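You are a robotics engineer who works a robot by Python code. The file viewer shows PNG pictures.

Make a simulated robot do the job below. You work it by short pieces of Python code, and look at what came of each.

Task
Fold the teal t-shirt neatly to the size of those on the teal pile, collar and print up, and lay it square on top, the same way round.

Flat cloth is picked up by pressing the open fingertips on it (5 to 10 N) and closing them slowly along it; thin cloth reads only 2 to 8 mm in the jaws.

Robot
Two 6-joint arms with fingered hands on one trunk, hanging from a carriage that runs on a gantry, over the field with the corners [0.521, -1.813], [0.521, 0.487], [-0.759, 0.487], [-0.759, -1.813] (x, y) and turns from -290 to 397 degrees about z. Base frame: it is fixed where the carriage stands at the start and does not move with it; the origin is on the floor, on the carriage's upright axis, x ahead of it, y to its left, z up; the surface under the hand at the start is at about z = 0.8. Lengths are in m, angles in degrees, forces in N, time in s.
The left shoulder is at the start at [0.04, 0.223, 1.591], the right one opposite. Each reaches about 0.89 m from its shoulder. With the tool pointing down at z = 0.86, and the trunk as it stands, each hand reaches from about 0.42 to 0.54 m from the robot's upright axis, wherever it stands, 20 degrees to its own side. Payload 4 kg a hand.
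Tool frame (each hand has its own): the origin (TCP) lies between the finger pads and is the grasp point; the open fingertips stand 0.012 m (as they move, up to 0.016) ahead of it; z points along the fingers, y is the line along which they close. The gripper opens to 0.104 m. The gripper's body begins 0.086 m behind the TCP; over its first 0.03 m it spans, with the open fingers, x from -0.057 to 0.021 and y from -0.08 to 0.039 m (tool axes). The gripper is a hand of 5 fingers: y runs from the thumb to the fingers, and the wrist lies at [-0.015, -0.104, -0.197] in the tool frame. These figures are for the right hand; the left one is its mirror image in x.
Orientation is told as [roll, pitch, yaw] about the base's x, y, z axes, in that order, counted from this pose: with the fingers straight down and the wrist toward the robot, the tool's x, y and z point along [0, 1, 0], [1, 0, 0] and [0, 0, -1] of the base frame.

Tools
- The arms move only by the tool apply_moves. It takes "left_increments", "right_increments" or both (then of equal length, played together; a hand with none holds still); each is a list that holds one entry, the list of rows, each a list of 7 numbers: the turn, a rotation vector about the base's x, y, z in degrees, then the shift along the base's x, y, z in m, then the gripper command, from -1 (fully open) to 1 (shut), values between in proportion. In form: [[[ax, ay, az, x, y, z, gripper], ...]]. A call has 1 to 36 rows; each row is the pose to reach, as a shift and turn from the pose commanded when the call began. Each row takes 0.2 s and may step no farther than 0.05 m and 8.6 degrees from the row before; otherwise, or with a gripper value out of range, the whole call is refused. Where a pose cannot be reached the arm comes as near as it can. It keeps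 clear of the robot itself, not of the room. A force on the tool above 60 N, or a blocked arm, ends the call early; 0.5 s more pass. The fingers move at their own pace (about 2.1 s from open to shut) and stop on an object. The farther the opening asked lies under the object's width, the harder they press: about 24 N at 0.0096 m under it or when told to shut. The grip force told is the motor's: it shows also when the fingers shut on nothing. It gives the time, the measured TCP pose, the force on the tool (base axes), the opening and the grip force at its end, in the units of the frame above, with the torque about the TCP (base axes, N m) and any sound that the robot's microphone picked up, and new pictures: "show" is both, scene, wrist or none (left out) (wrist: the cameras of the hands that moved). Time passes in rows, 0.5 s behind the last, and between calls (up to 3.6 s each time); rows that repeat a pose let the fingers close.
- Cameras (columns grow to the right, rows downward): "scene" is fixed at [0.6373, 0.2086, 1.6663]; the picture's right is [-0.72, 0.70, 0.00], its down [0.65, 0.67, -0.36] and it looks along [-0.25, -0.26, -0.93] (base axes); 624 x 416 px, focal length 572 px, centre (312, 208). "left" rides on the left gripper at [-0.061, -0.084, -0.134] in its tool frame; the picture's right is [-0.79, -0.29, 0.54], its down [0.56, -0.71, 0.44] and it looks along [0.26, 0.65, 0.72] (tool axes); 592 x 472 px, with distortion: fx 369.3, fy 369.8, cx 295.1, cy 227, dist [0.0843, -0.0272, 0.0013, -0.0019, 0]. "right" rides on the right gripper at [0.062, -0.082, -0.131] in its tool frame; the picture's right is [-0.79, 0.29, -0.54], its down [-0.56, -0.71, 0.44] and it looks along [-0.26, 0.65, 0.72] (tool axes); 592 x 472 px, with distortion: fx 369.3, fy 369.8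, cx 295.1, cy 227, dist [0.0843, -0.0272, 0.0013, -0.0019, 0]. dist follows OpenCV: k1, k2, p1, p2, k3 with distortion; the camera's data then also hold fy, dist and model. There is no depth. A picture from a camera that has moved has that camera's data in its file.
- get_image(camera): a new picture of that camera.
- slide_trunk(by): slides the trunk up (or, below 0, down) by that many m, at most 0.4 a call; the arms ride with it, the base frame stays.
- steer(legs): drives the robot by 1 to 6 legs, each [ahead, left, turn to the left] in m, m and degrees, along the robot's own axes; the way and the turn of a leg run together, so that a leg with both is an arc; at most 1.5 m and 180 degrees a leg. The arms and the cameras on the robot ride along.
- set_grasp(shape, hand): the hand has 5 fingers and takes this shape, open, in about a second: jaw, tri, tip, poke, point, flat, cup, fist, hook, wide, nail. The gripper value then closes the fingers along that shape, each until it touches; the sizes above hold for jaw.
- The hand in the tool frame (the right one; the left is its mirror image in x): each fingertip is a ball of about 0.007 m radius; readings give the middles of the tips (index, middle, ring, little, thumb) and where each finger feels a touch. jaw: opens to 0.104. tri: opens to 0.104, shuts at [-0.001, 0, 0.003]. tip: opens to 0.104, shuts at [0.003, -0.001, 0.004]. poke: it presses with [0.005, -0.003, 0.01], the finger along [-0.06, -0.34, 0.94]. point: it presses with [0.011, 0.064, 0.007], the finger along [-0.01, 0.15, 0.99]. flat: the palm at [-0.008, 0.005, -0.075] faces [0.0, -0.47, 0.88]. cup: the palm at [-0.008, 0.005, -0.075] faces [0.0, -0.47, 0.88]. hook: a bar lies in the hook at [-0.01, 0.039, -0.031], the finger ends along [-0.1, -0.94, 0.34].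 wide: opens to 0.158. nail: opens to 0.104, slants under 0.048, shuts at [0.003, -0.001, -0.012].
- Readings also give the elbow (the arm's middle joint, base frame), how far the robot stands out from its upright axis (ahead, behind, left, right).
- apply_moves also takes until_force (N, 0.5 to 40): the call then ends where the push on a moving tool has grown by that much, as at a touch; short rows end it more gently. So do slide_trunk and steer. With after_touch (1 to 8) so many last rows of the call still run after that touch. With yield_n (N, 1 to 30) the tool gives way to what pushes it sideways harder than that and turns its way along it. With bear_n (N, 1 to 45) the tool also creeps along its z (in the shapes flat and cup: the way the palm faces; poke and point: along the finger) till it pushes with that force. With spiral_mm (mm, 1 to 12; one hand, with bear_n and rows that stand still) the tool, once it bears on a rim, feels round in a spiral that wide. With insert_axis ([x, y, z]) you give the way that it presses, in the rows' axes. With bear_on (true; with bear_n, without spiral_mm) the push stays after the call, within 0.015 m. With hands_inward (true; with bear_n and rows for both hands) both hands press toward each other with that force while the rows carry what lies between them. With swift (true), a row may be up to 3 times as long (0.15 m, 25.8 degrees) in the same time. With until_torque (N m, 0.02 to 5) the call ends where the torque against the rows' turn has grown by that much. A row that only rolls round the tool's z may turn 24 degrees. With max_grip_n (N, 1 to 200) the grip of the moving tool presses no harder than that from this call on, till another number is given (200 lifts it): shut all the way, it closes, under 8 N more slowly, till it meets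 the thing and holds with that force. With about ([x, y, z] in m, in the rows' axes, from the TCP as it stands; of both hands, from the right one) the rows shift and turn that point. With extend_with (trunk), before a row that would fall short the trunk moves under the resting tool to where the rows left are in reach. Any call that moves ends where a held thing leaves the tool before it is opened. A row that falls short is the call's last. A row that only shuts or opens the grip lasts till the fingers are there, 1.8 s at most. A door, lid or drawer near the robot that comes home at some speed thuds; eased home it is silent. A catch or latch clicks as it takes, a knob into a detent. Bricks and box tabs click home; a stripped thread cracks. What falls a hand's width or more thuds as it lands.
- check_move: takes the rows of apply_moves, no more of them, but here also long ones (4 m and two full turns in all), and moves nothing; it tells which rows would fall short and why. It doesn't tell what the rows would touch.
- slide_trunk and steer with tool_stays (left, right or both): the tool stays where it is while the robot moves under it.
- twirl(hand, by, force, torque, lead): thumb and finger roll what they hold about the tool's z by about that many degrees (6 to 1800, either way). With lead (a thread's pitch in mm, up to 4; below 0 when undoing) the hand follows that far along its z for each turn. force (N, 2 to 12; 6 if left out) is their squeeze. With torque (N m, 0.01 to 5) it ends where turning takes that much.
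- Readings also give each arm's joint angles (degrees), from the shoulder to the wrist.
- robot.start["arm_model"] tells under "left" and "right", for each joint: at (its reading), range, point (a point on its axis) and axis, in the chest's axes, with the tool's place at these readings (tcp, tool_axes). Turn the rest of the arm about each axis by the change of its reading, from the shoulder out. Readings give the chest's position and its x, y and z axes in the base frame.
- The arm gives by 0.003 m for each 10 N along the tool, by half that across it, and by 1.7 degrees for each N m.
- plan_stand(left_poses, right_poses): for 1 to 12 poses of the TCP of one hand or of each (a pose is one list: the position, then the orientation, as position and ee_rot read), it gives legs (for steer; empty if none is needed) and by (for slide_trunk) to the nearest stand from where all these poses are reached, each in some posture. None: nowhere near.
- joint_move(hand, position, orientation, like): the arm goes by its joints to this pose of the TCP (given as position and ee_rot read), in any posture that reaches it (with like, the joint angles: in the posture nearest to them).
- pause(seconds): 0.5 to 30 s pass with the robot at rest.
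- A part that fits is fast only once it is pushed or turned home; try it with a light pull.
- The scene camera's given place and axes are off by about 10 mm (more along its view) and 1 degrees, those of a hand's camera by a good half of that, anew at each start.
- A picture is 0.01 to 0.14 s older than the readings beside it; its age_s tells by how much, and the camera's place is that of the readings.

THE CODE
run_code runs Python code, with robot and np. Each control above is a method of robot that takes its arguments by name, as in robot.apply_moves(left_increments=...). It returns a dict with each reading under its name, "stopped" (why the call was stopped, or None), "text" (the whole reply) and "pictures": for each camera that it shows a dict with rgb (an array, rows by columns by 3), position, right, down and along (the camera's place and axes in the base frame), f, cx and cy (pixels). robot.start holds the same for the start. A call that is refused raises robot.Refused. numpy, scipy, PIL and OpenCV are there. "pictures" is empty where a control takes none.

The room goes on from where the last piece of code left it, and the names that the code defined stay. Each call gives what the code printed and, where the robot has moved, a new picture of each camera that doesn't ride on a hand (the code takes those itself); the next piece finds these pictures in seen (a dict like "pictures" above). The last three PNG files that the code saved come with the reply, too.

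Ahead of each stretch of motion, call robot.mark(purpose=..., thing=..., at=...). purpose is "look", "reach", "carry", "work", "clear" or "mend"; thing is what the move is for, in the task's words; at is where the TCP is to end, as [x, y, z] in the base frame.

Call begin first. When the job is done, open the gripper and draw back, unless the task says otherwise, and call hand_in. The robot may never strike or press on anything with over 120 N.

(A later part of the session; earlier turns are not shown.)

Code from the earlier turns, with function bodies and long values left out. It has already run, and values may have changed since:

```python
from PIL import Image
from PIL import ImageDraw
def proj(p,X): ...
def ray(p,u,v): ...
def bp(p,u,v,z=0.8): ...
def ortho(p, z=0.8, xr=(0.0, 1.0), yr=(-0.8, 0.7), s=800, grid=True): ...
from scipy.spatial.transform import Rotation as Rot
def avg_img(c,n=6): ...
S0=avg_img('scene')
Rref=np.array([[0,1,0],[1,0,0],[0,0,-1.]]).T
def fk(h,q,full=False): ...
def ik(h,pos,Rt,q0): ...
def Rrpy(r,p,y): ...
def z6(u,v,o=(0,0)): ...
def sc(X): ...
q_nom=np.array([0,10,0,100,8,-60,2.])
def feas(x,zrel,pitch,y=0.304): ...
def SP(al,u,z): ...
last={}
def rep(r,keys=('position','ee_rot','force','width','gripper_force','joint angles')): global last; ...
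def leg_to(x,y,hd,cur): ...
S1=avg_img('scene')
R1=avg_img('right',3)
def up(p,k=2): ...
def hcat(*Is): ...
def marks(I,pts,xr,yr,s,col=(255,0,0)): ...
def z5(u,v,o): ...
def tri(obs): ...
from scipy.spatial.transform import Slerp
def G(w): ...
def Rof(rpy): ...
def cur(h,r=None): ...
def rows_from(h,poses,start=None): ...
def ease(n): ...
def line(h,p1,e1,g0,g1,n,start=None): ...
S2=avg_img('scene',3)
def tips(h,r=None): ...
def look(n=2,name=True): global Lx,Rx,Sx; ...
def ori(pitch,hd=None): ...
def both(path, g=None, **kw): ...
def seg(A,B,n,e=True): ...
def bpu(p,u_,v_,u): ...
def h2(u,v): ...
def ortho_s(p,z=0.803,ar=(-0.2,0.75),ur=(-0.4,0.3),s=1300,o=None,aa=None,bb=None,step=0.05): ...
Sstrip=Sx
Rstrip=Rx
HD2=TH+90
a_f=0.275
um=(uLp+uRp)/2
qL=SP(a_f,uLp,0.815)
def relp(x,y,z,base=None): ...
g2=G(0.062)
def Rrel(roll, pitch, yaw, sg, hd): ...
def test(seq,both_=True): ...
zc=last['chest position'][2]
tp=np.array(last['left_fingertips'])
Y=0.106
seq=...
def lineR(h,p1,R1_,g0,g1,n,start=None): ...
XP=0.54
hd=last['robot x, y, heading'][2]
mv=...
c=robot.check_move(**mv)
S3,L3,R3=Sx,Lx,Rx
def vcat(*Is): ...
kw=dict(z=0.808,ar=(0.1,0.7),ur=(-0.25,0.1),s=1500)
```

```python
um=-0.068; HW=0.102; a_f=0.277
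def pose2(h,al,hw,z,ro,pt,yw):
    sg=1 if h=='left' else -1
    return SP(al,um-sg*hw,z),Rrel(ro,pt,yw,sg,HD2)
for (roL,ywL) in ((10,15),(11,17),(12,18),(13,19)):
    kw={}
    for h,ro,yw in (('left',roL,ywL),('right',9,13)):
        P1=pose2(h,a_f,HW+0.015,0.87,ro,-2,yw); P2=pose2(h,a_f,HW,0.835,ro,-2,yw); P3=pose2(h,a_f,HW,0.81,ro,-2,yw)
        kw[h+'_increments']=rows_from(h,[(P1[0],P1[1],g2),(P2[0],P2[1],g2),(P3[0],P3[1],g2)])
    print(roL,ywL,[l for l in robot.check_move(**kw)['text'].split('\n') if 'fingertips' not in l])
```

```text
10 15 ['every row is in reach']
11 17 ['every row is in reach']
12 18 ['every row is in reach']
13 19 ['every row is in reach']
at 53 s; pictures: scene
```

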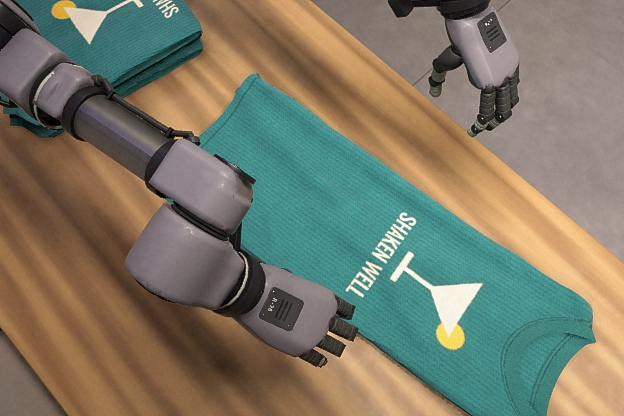

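```python
ORI={'left':(10,-2,15),'right':(9,-2,13)}
kw={}
for h in ('left','right'):
    p,R_=pose2(h,a_f,HW,0.838,*ORI[h]); kw[h+'_increments']=rows_from(h,lineR(h,p,R_,g2,g2,8))
c=robot.check_move(**kw); print(c['text'].split('\n')[0])
if c['text'].startswith('every row'):
    robot.mark(purpose='reach',thing='teal t-shirt',at=[float(v) for v in SP(a_f,um-HW,0.816)])
    r=robot.apply_moves(**kw); rep(r); look()
    def marks_s(I,pts,ar,ur,s):
        D=ImageDraw.Draw(I)
        for X in pts:
            al,u=sc(X); c=(ar[1]-al)*s; r_=(ur[1]-u)*s; D.ellipse([c-4,r_-4,c+4,r_+4],fill=(255,0,0))
        return I
    k2=dict(ar=(0.15,0.5),ur=(-0.25,0.1),s=1700)
    hcat(marks_s(ortho_s(Lx,0.808,**k2),tips('left'),**k2),marks_s(ortho_s(Rx,0.808,**k2),tips('right'),**k2)).save('c.png')
```

```text
every row is in reach
t 54.6 stopped None base [0.4683, -0.4509, 99.4] chest [0.4672, -0.4493, 1.5112]
  left {'position': [0.2902, 0.0631, 0.8379], 'ee_rot': [-9.9, -2.1, 83.6], 'force': [0.2, -0.1, 0.0], 'width': 0.0619, 'gripper_force': 0.1, 'joint angles': [18.5, -11.4, 0.0, 47.2, 13.7, -30.5, -22.3]}
  right {'position': [0.4914, 0.0936, 0.8379], 'ee_rot': [9.1, -2.0, 111.3], 'force': [0.0, -0.2, 0.1], 'width': 0.0612, 'gripper_force': 0.0, 'joint angles': [16.1, -10.3, 0.0, 50.5, 10.0, -30.1, -16.3]}
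at 55 s; pictures: scene, b.png, a.png, c.png
```

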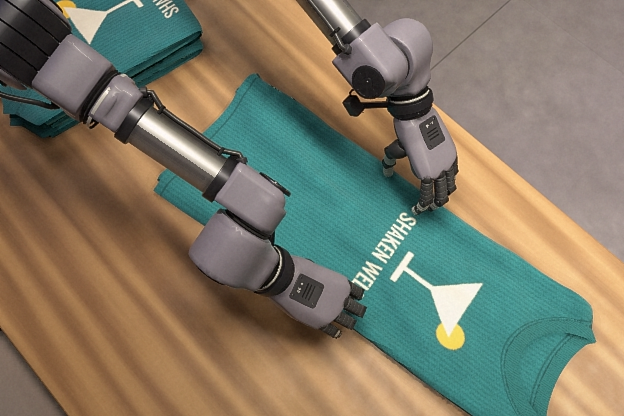

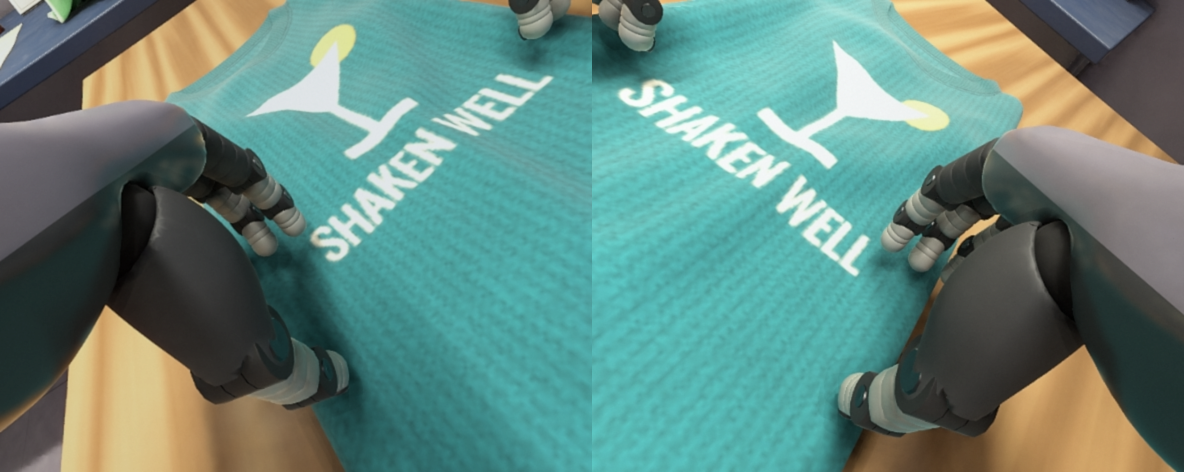

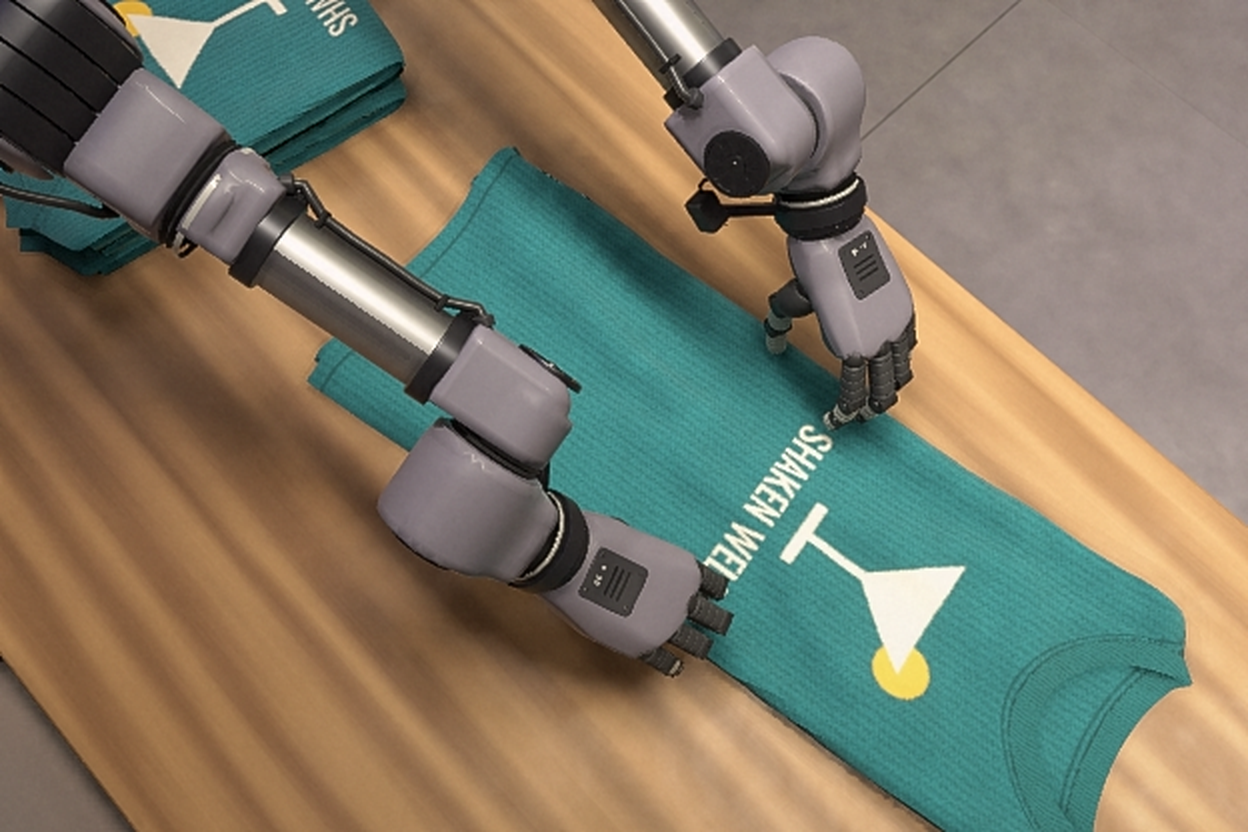

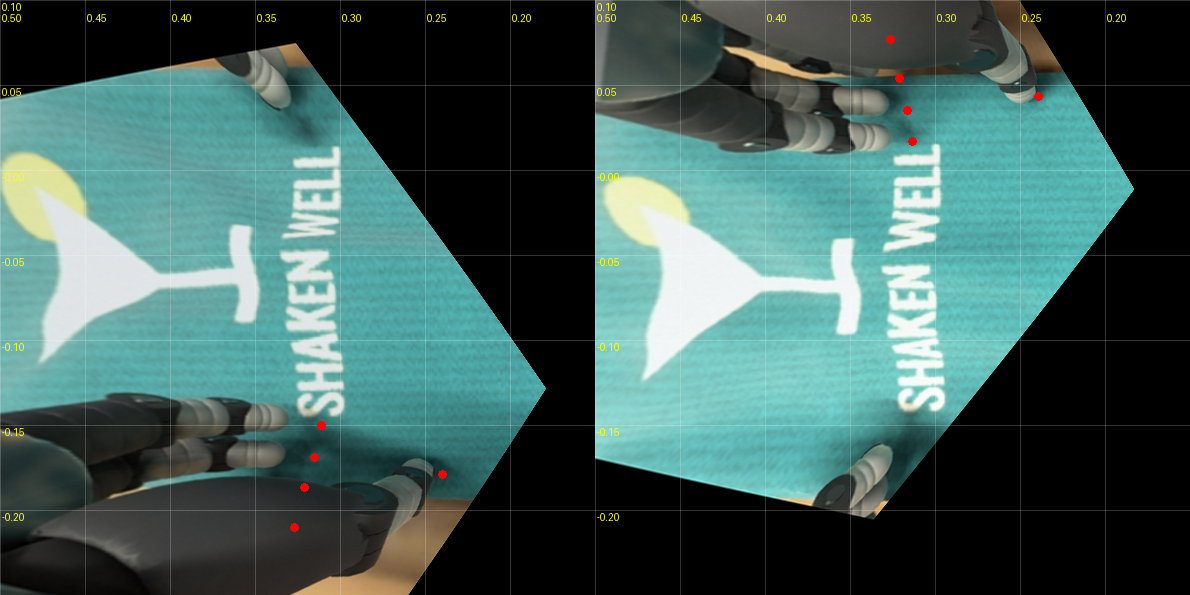

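```python
rows=[[[0,0,0,0,0,-0.026*t,g2] for t in (0.25,0.5,0.75,1)]]
r=robot.apply_moves(left_increments=rows,right_increments=rows,until_force=3); rep(r)
robot.mark(purpose='work',thing='teal t-shirt',at=[float(v) for v in SP(a_f,um-HW,0.816)])
gs=[g2]*4+list(np.linspace(g2,1,12)[1:])+[1]
rows=[[[0,0,0,0,0,0,float(g)] for g in gs]]
r=robot.apply_moves(left_increments=rows,right_increments=rows,bear_n=8); rep(r); print(r['left_fingertips'],r['right_fingertips'])
look()
```

```text
t 56.3 stopped stopped in row 4 (right hand): the force on the tool changed by as much as was asked; the commanded pose now lies on the row's line, as far along as the tool got base [0.4683, -0.4508, 99.4] chest [0.4672, -0.4492, 1.5111]
  left {'position': [0.2891, 0.0635, 0.8165], 'ee_rot': [-9.8, -2.0, 83.7], 'force': [0.2, -0.5, 3.0], 'width': 0.0626, 'gripper_force': 0.0, 'joint angles': [22.8, -10.5, 0.0, 36.5, 18.2, -24.3, -26.1]}
  right {'position': [0.4916, 0.0935, 0.8169], 'ee_rot': [9.0, -1.9, 111.3], 'force': [0.6, -0.1, 1.4], 'width': 0.0612, 'gripper_force': 0.1, 'joint angles': [19.5, -9.7, 0.0, 41.2, 12.9, -24.4, -18.7]}
t 62.5 stopped None base [0.4683, -0.4509, 99.4] chest [0.467, -0.4482, 1.5112]
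  left {'position': [0.2897, 0.0684, 0.8139], 'ee_rot': [-9.6, -2.7, 83.7], 'force': [0.2, 1.8, 7.5], 'width': 0.014, 'gripper_force': 24.2, 'joint angles': [24.4, -10.5, 0.0, 33.0, 20.1, -21.9, -28.0]}
  right {'position': [0.4885, 0.0981, 0.8144], 'ee_rot': [9.0, -2.5, 111.3], 'force': [-0.8, 1.6, 9.0], 'width': 0.0115, 'gripper_force': 23.7, 'joint angles': [20.9, -9.7, 0.0, 38.2, 14.1, -22.2, -19.8]}
[[-0.0074, 0.0141, 0.0031], [0.0096, 0.0139, 0.0021], [0.0277, 0.0115, -0.0001], [0.0456, 0.011, -0.0117], [0.0, -0.0055, -0.0002]] [[0.007, 0.0111, 0.0035], [-0.01, 0.0135, 0.0033], [-0.0261, 0.009, 0.0011], [-0.0451, 0.01, -0.012], [0.0017, -0.005, 0.0003]]
at 63 s; pictures: scene, b.png, a.png
```

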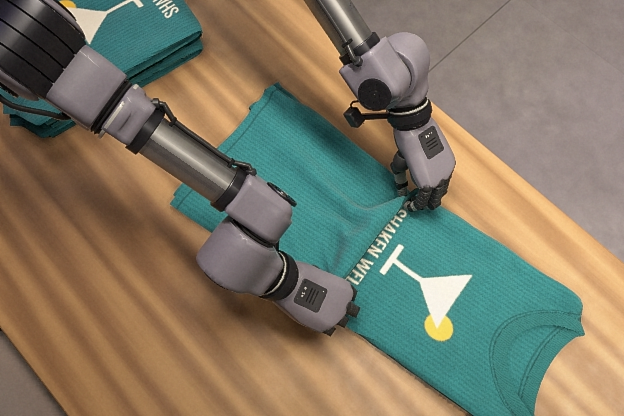

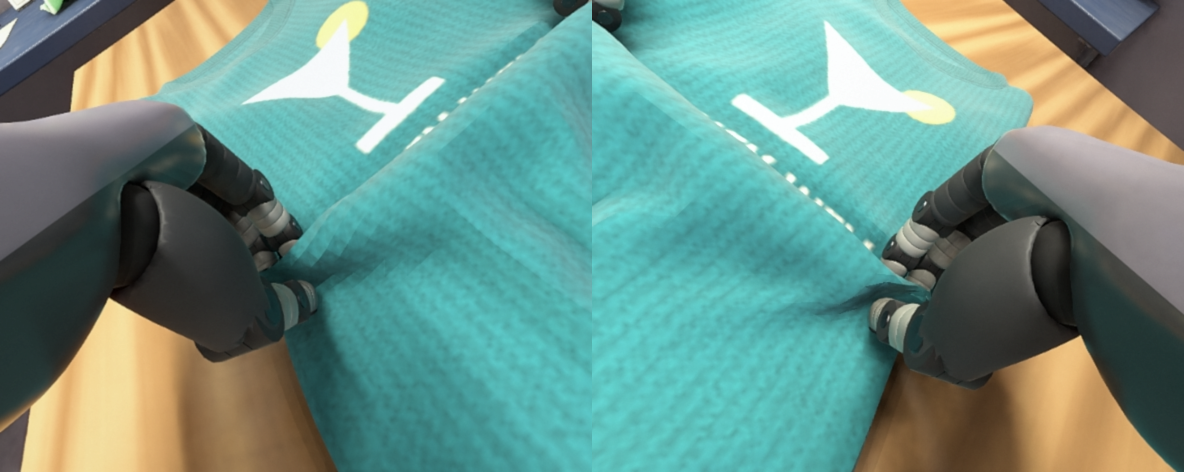

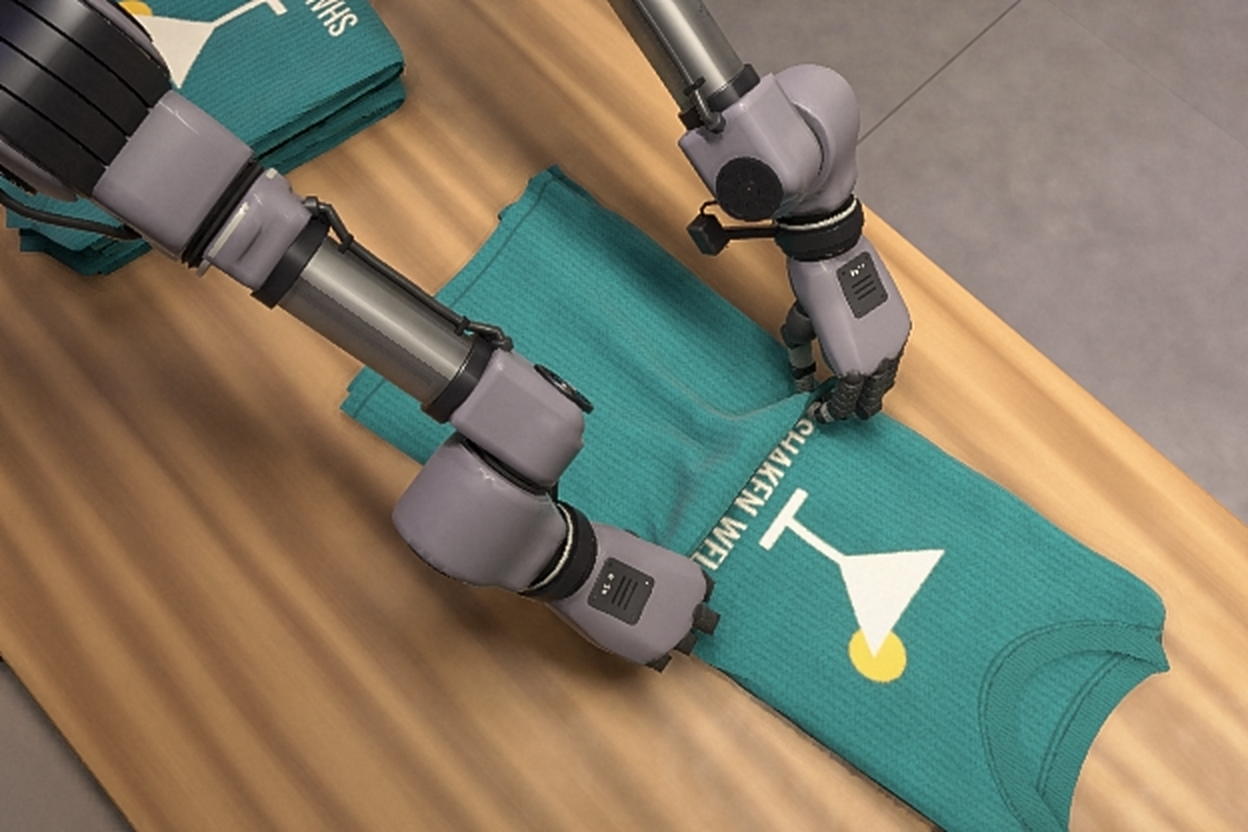

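```python
def relof(h):
    bx,by,hd=last['robot x, y, heading']; p=cur(h)[0]-[bx,by,0]; c,s=np.cos(np.radians(hd)),np.sin(np.radians(hd)); return np.array([c*p[0]+s*p[1],-s*p[0]+c*p[1],p[2]])
print(relof('left'),relof('right'))
def via(h,ws,ns,g=1,hd=None,fr=None):
    # ws: (x,y,z,roll,pitch,yaw) in the robot's frame; straight pieces of ns rows
    sg=1 if h=='left' else -1; hd=last['robot x, y, heading'][2] if hd is None else hd
    p,e=cur(h); R_=Rof(e); out=[]
    for w,n in zip(ws,ns):
        p1=relp(w[0],sg*w[1],w[2],fr); R1_=Rrel(w[3],w[4],w[5],sg,hd); sl=Slerp([0,1],Rot.concatenate([R_,R1_]))
        out+=[(p+(p1-p)*t,sl(min(t,1.0)),g) for t in np.arange(1,n+1)/n]; p,R_=p1,R1_
    return out
HS=0.1025
ws=[(0.55,HS,0.85,12,-3,14),(0.63,HS,1.03,16,-8,13)]
kw={h+'_increments':rows_from(h,via(h,ws,(4,9))) for h in ('left','right')}
c=robot.check_move(**kw); print([l for l in c['text'].split('\n') if 'fingertips' not in l])
if c['text'].startswith('every row'):
    robot.mark(purpose='work',thing='teal t-shirt',at=[float(v) for v in relp(0.63,HS,1.03)])
    r=robot.apply_moves(**kw); rep(r); look()
```

```text
[0.541 0.091 0.814] [ 0.538 -0.11   0.814]
['every row is in reach']
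t 65.8 stopped None base [0.4683, -0.4509, 99.4] chest [0.4672, -0.4494, 1.5112]
  left {'position': [0.2652, 0.1482, 1.0256], 'ee_rot': [-16.7, -7.2, 86.0], 'force': [0.5, 0.3, -0.6], 'width': 0.0109, 'gripper_force': 24.6, 'joint angles': [23.0, -10.1, 0.0, 74.2, 15.6, -57.1, -12.0]}
  right {'position': [0.4682, 0.1818, 1.0248], 'ee_rot': [15.8, -7.7, 112.9], 'force': [-0.2, 0.1, -0.4], 'width': 0.0059, 'gripper_force': 23.9, 'joint angles': [22.5, -9.9, 0.0, 74.8, 15.1, -56.6, -12.3]}
at 66 s; pictures: scene, b.png, a.png
```

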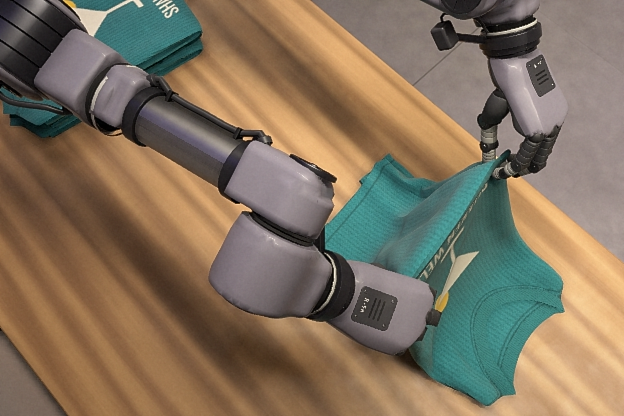

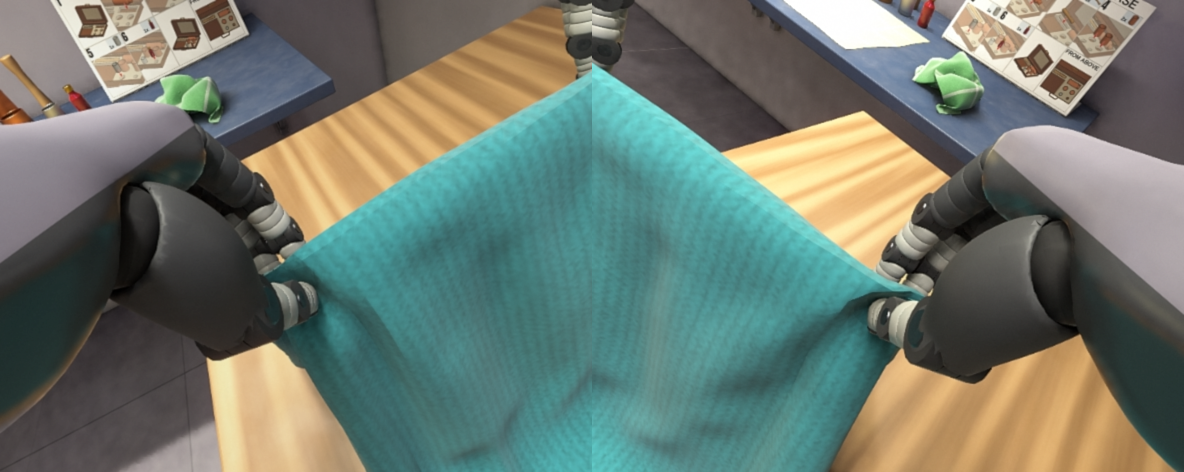

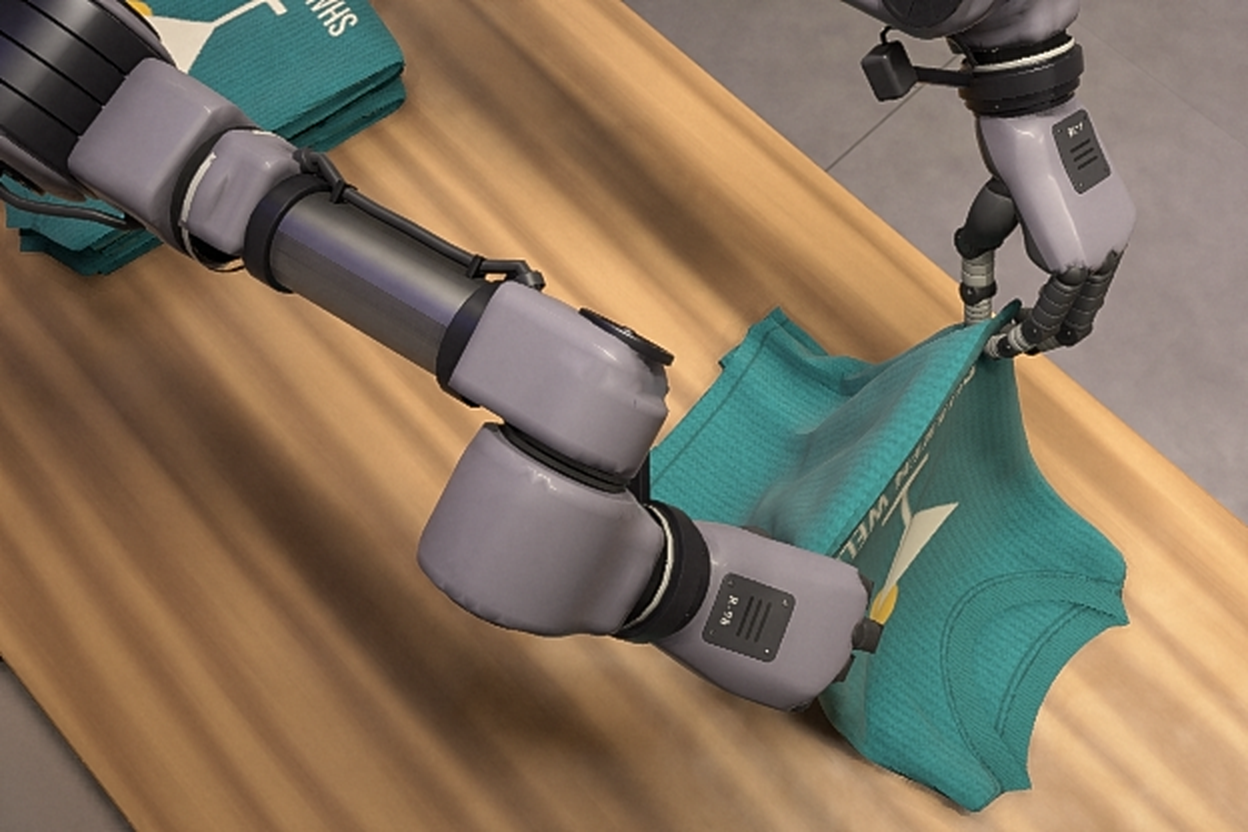

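```python
ws=[(0.70,HS,1.15,16,-12,12),(0.755,HS,1.255,16,-15,12)]
kw={h+'_increments':rows_from(h,via(h,ws,(8,8))) for h in ('left','right')}
c=robot.check_move(**kw); print([l for l in c['text'].split('\n') if 'fingertips' not in l])
if c['text'].startswith('every row'):
    robot.mark(purpose='carry',thing='teal t-shirt',at=[float(v) for v in relp(0.755,HS,1.255)])
    r=robot.apply_moves(**kw); rep(r); look()
```

```text
['every row is in reach']
t 70.2 stopped None base [0.4683, -0.4509, 99.4] chest [0.4672, -0.4496, 1.5111]
  left {'position': [0.2438, 0.2774, 1.255], 'ee_rot': [-15.5, -15.0, 87.3], 'force': [0.5, 0.0, -0.6], 'width': 0.0109, 'gripper_force': 24.0, 'joint angles': [50.1, -9.7, 0.0, 66.1, 13.5, -66.2, -4.1]}
  right {'position': [0.4462, 0.3104, 1.2541], 'ee_rot': [16.2, -14.5, 111.1], 'force': [-0.1, -0.2, -0.6], 'width': 0.0056, 'gripper_force': 24.0, 'joint angles': [50.0, -9.0, 0.0, 66.3, 14.1, -66.7, -3.4]}
at 71 s; pictures: scene, b.png, a.png
```

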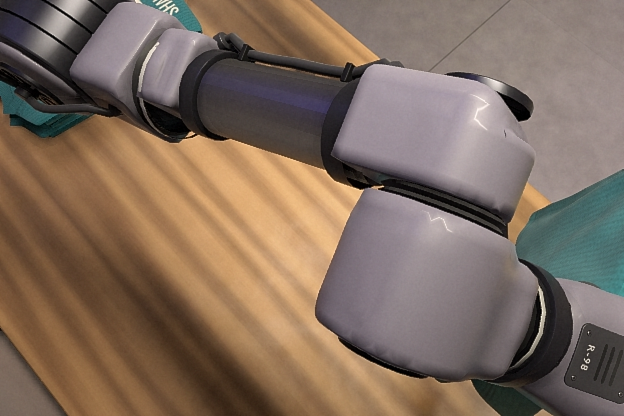

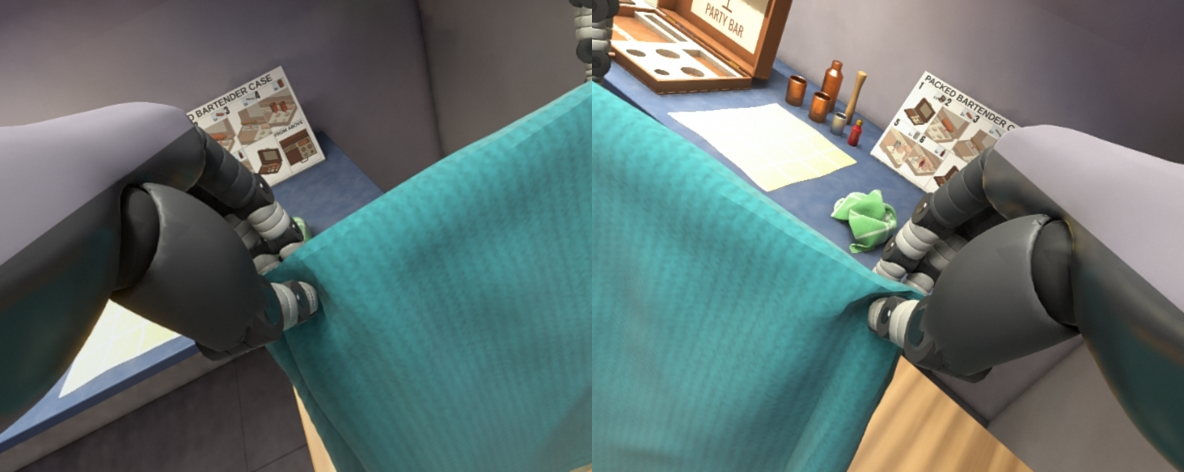

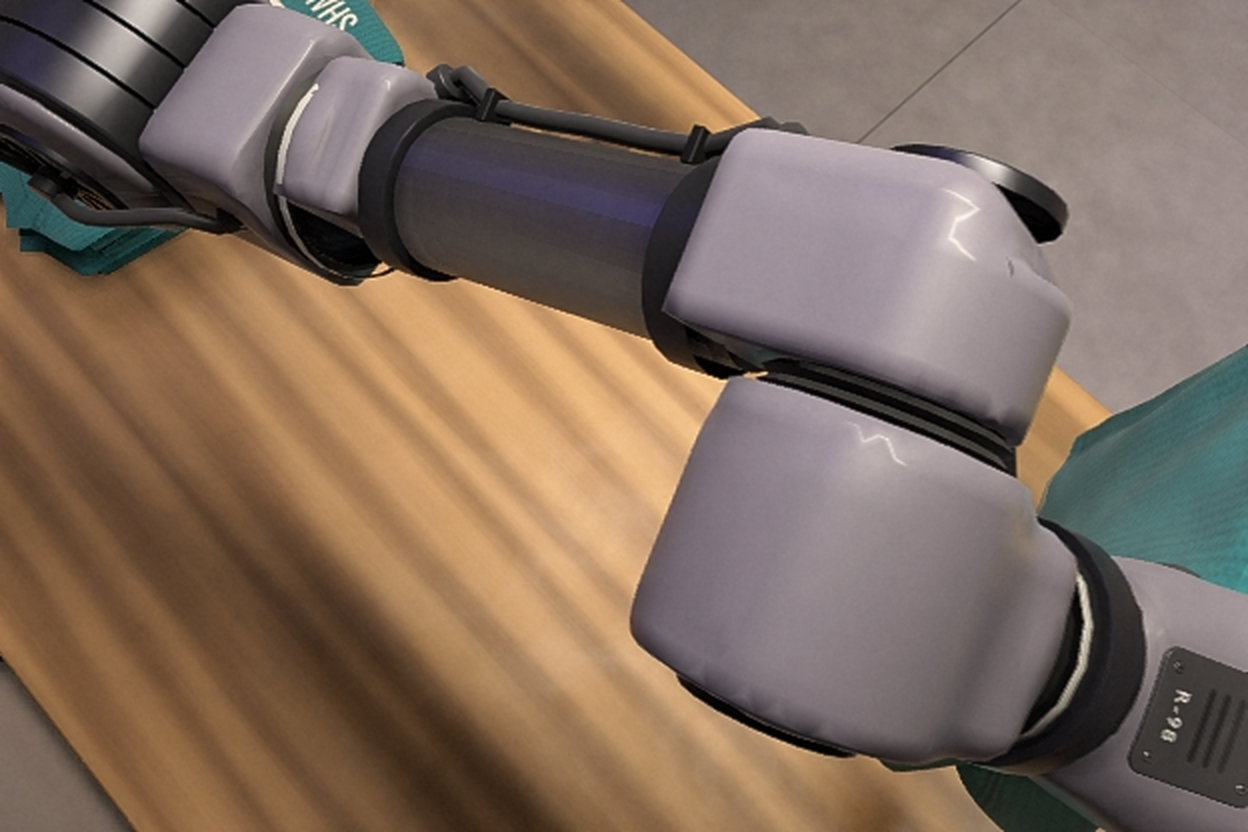

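```python
tR62=np.array([[0.009,0.038,0.004],[-0.0095,0.038,0.004],[-0.029,0.038,0.001],[-0.051,0.038,-0.012],[0,-0.0385,0.003]]); tL62=tp
def tipw(p,e,t): return np.array(p)+np.array(t)@(Rof(e).as_matrix()@Rref).T
cases=[(S0,tipw([0.6454,-0.0604,0.9932],[0,0,0],robot.start['right_fingertips'])),
 (S0,tipw([0.4112,0.318,1.015],[0,0,0],robot.start['left_fingertips'])),
 (S1,tipw([0.3576,-0.1822,1.0603],[0.3,0,8.4],robot.start['right_fingertips'])),
 (S2,tipw([0.3589,-0.181,0.8403],[-0.2,0,8.4],[[0.0091,0.0368,0.0036],[-0.0093,0.0363,0.0043],[-0.0289,0.0371,0.0001],[-0.0504,0.0364,-0.0126],[0.0,-0.037,0.0031]])),
 (Sstrip,tipw([0.2562,-0.261,0.8999],[0.1,-19.8,8.4],tR62)),
 (S3,tipw([0.2106,0.056,0.9809],[-7.9,-1.8,87.8],tL62))]
def tile(cam_fix=None):
    T=[]
    for p,X in cases:
        uv=proj(dict(p,**(cam_fix or {})),X); c=np.round(uv[[0,1,4]].mean(0)).astype(int); o=(c[0]-55,c[1]-55)
        I=Image.fromarray(p['rgb']).crop((o[0],o[1],o[0]+110,o[1]+110)).resize((440,440),Image.BICUBIC); D=ImageDraw.Draw(I)
        for (u,v),x in zip(uv,X):
            rr=0.007*p['f']/((x-p['position'])@p['along'])*4; cu=(u-o[0]+.5)*4-.5; cv=(v-o[1]+.5)*4-.5
            D.ellipse([cu-rr,cv-rr,cu+rr,cv+rr],outline=(255,0,0))
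        T.append(I)
    return vcat(hcat(*T[:3]),hcat(*T[3:]))
tile().save('a.png')
Image.fromarray(Rstrip['rgb'][322:472,340:592]).resize((1260,750),Image.BICUBIC).save('b.png')
```

```text
at 71 s; pictures: a.png, b.png
```

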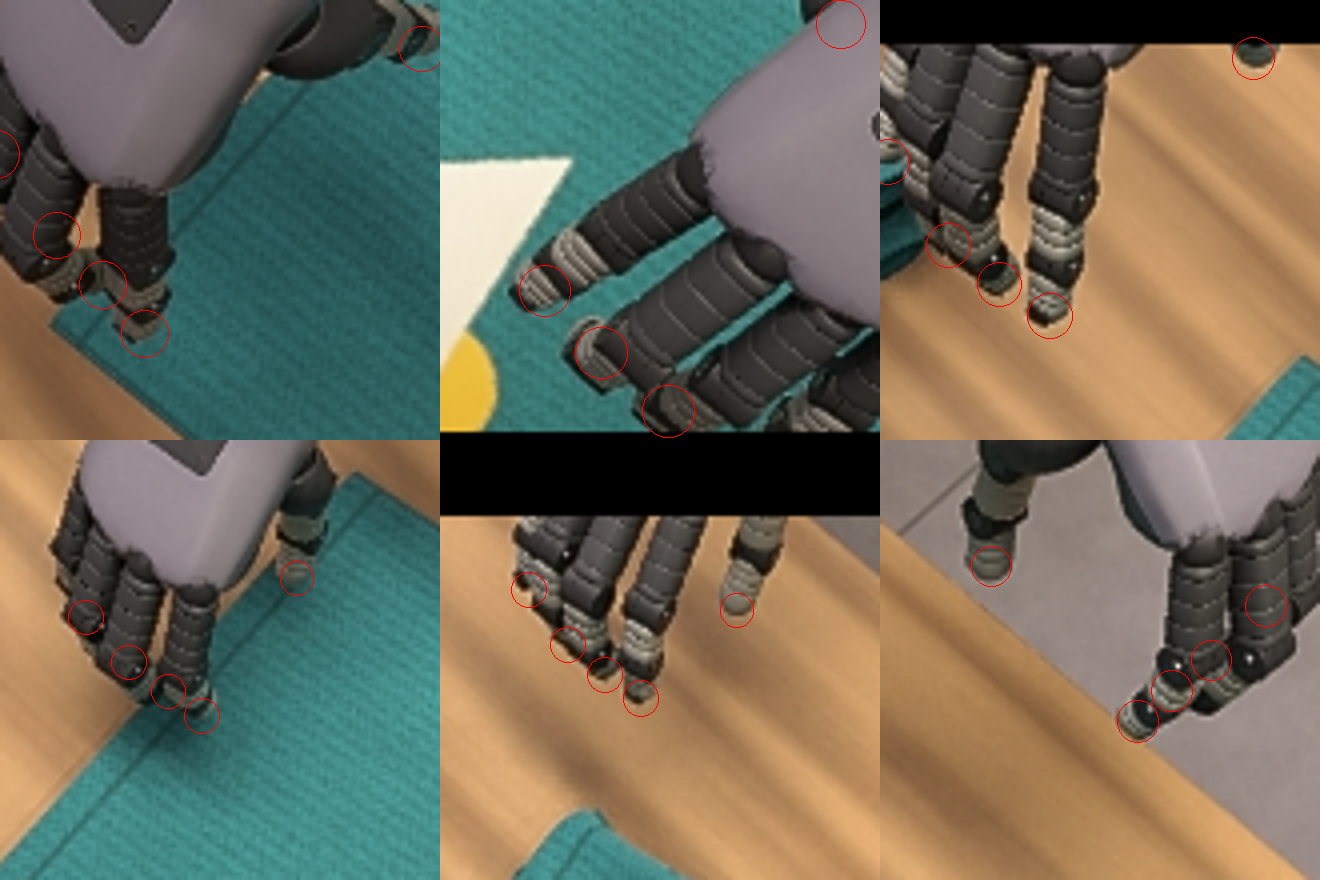

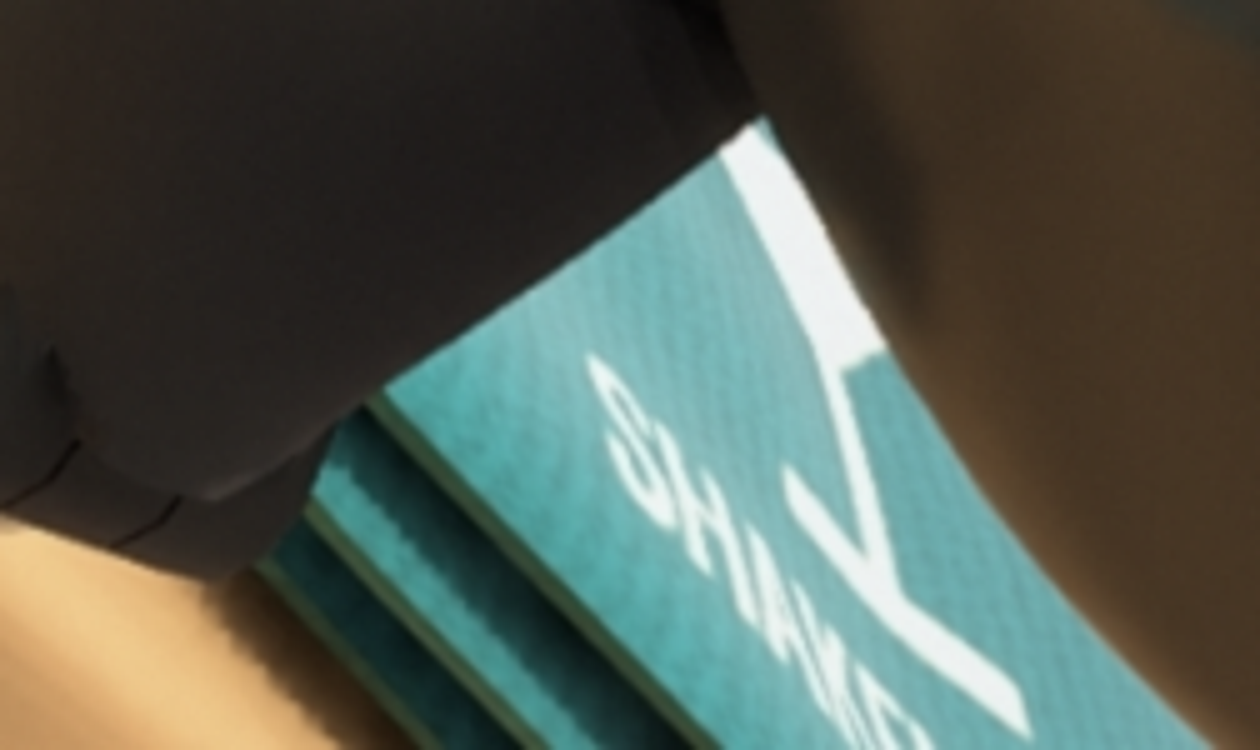

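```python
S1c=dict(S1,cx=S1['cx']-1.0,cy=S1['cy']-1.7); S2c=dict(S2,cx=S1['cx']-1.0,cy=S1['cy']-1.7)
print('stem top',tri([(S1c,z6(640,73)),(Rstrip,z5(840,362,(340,322)))]))
print('foot L',tri([(S1c,z6(846,40)),(Rstrip,z5(790,485,(340,322)))]))
print('glass corner',tri([(S1c,z6(538,267)),(R1,z5(680,600,(300,312)))]))
PH=-7.5; ap=np.array([np.cos(np.radians(PH)),np.sin(np.radians(PH)),0]); lp=np.array([-ap[1],ap[0],0])
Po=bp(S1c,*z6(640,73),0.856); print(Po)
k3=dict(z=0.856,ar=(-0.2,0.22),ur=(-0.16,0.29),s=1500,o=Po,aa=lp,bb=ap)
hcat(ortho_s(S2c,**k3),ortho_s(R1,**k3)).save('a.png')
```

```text
stem top (array([ 0.423, -0.526,  0.85 ]), [array([0.6, 1.6]), array([3.2, 1. ])])
foot L (array([ 0.373, -0.491,  0.851]), [array([0.6, 1.8]), array([4.2, 1.5])])
glass corner (array([ 0.486, -0.483,  0.858]), [array([1. , 1.7]), array([2.6, 1.5])])
[ 0.423 -0.523  0.856]
at 71 s; pictures: a.png
```

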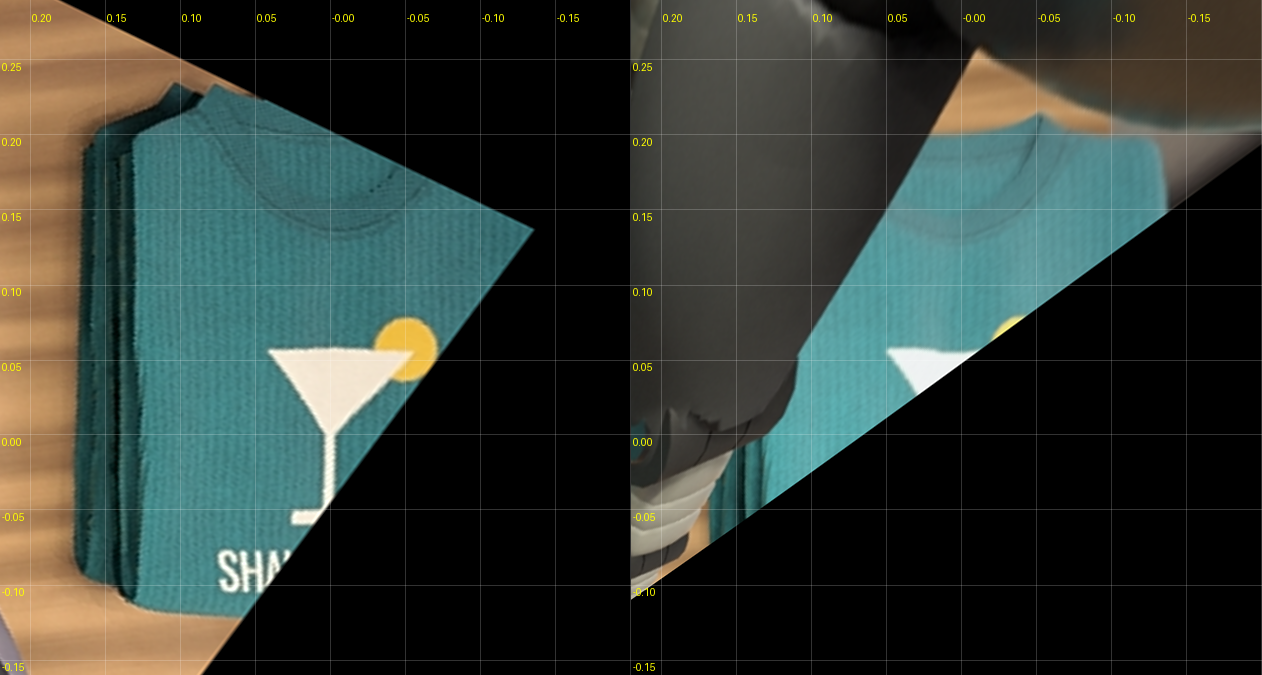

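```python
def PP(al,lat,z):
    X=Po+al*ap+lat*lp; return np.array([X[0],X[1],z])
def pc(X): d=np.array(X)-Po; return np.array([d[:2]@ap[:2],d[:2]@lp[:2]]).round(3)
st3=PP(0.225-0.80,-0.003,0); print(st3)
def sweep(legs,c0):
    c=np.array(c0,float); mx=-9
    body=[(0.79,-0.10),(0.78,-0.17),(0.70,-0.22),(0.62,-0.25),(0.3,-0.27),(0.79,0.10)]
    for f,l,th in legs:
        for i in range(50):
            an=np.radians(c[2]+th/100); c[:2]+=np.array([f*np.cos(an)-l*np.sin(an),f*np.sin(an)+l*np.cos(an)])/50; c[2]+=th/50
            mx=max(mx,max(relp(x,y,0,c)[0] for x,y in body))
    return c.round(3),round(mx,3)
c0=last['robot x, y, heading']
l1=[leg_to(st3[0],st3[1],PH,c0)]; print(l1,sweep(l1,c0))
m=[0.10,-0.50,52.]
l2=[leg_to(*m,c0),leg_to(st3[0],st3[1],PH,m)]; print(l2,sweep(l2,c0))
```

```text
[-0.148 -0.451  0.   ]
Traceback (most recent call last):
  File "code38", line 15, in <module>
    l1=[leg_to(st3[0],st3[1],PH,c0)]; print(l1,sweep(l1,c0))
                                               ~~~~~^^^^^^^
  File "code38", line 12, in sweep
    mx=max(mx,max(relp(x,y,0,c)[0] for x,y in body))
              ~~~^^^^^^^^^^^^^^^^^^^^^^^^^^^^^^^^^^
  File "code38", line 12, in <genexpr>
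    mx=max(mx,max(relp(x,y,0,c)[0] for x,y in body))
                  ~~~~^^^^^^^^^
  File "code26", line 7, in relp
    bx,by,hd=base or last['robot x, y, heading']; c,s=np.cos(np.radians(hd)),np.sin(np.radians(hd))
             ^^^^^^^^^^^^^^^^^^^^^^^^^^^^^^^^^^^
ValueError: The truth value of an array with more than one element is ambiguous. Use a.any() or a.all()
at 71 s; pictures: none, as the robot has not moved
```

```python
def sweep(legs,c0):
    c=np.array(c0,float); mx=-9
    body=[(0.79,-0.10),(0.77,-0.165),(0.70,-0.21),(0.62,-0.24),(0.3,-0.27),(0.79,0.10)]
    for f,l,th in legs:
        for i in range(50):
            an=np.radians(c[2]+th/100); c[:2]+=np.array([f*np.cos(an)-l*np.sin(an),f*np.sin(an)+l*np.cos(an)])/50; c[2]+=th/50
            mx=max(mx,max(relp(x,y,0,list(c))[0] for x,y in body))
    return c.round(3),round(mx,3)
print(l1,sweep(l1,c0))
m=[0.08,-0.50,50.]
l2=[leg_to(*m,c0),leg_to(st3[0],st3[1],PH,m)]; print(l2,sweep(l2,c0))
```

```text
[[-0.49742084056582736, 0.5139744404512417, -106.9]] (array([-0.148, -0.451, -7.5  ]), np.float64(0.817))
[[-0.15456487813636555, 0.3730287849271111, -49.400000000000006], [-0.20281729408531432, 0.13368253094147492, -57.5]] (array([-0.148, -0.451, -7.5  ]), np.float64(0.746))
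at 71 s; pictures: none, as the robot has not moved
```

```python
robot.mark(purpose='carry',thing='teal t-shirt',at=[float(v) for v in PP(0.18,-0.003+HS,1.255)])
r=robot.steer(legs=l2); rep(r); look()
print(pc(cur('left')[0]),pc(cur('right')[0]))
```

```text
t 76.1 stopped None base [-0.1443, -0.4476, -7.3] chest [-0.1471, -0.4478, 1.5112]
  left {'position': [0.6132, -0.4468, 1.2552], 'ee_rot': [-15.7, -15.3, -19.5], 'force': [-0.1, -0.3, -0.7], 'width': 0.008, 'gripper_force': 23.7, 'joint angles': [49.8, -9.7, 0.0, 66.5, 13.6, -65.9, -4.0]}
  right {'position': [0.586, -0.6495, 1.2543], 'ee_rot': [16.3, -14.6, 4.2], 'force': [0.2, 0.2, -0.4], 'width': 0.0046, 'gripper_force': 23.7, 'joint angles': [50.0, -9.0, 0.0, 66.4, 14.2, -66.6, -3.4]}
[0.179 0.101] [ 0.178 -0.104]
at 77 s; pictures: scene, b.png, a.png
```

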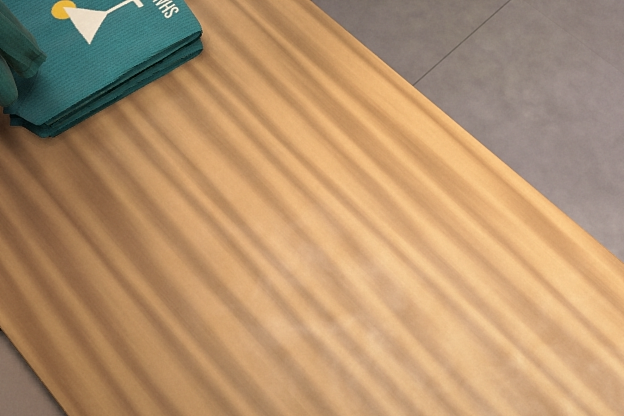

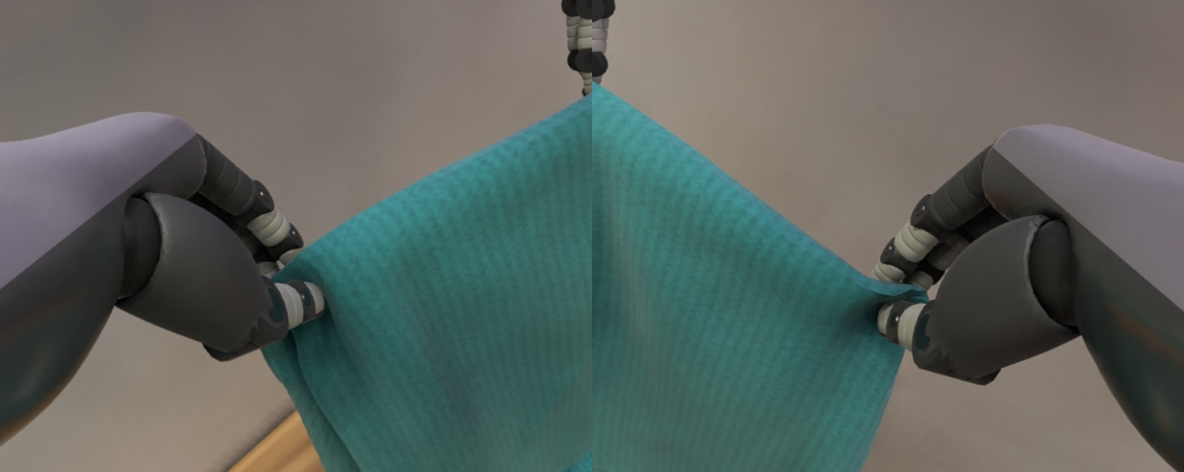

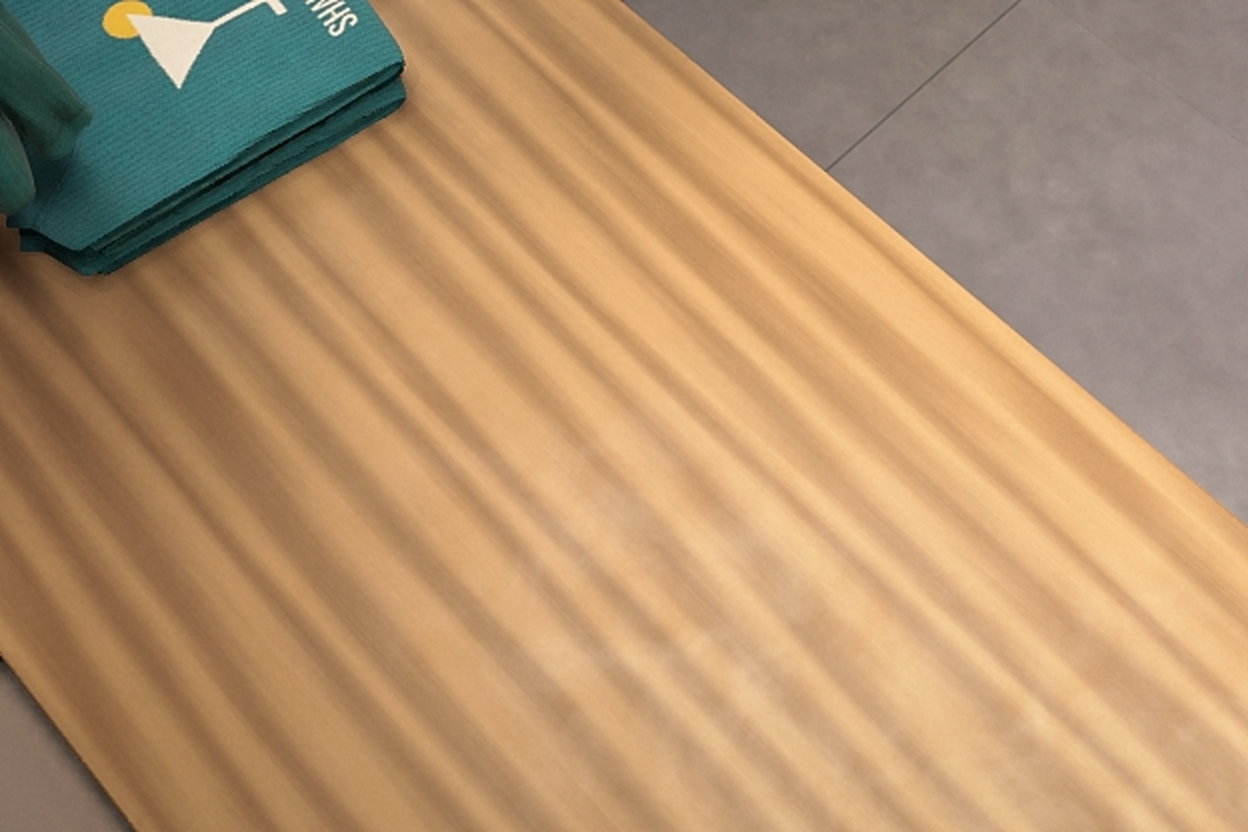

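```python
Sc=dict(Sx,cx=Sx['cx']-1.0,cy=Sx['cy']-1.7)
im=Sx['rgb'][:150,:130].astype(float); Image.fromarray((255*(im/255)**0.6).astype(np.uint8)).resize((910,1050),Image.BICUBIC).save('a.png')
def bpl(p,u_,v_,lat):
    d=ray(p,u_,v_); t=(lat-(p['position']-Po)@lp)/(d@lp); X=p['position']+t*d; return np.array([pc(X)[0],lat,X[2]]).round(3)
for nm,uv in dict(hem1=(92,117),hem2=(70,152),sh=(33,205),sh2=(15,212)).items(): print(nm,[bpl(Sc,*h2(*uv),l) for l in (0.10,0.12,0.14)])
print(last['left_fingertips'],last['right_fingertips'])
```

```text
hem1 [array([0.128, 0.1  , 0.941]), array([0.128, 0.12 , 0.963]), array([0.128, 0.14 , 0.985])]
hem2 [array([0.157, 0.1  , 0.92 ]), array([0.156, 0.12 , 0.943]), array([0.154, 0.14 , 0.966])]
sh [array([0.204, 0.1  , 0.89 ]), array([0.201, 0.12 , 0.914]), array([0.199, 0.14 , 0.937])]
sh2 [array([0.218, 0.1  , 0.893]), array([0.215, 0.12 , 0.917]), array([0.212, 0.14 , 0.94 ])]
[[-0.0072, 0.013, 0.004], [0.0105, 0.0113, 0.0025], [0.0259, 0.0051, -0.0012], [0.0459, 0.0087, -0.0121], [-0.0039, -0.0046, 0.0016]] [[0.0058, 0.0103, 0.0043], [-0.0104, 0.0133, 0.0049], [-0.0258, 0.0044, -0.0003], [-0.0438, 0.006, -0.0127], [-0.0036, -0.0041, 0.0013]]
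at 77 s; pictures: a.png
```

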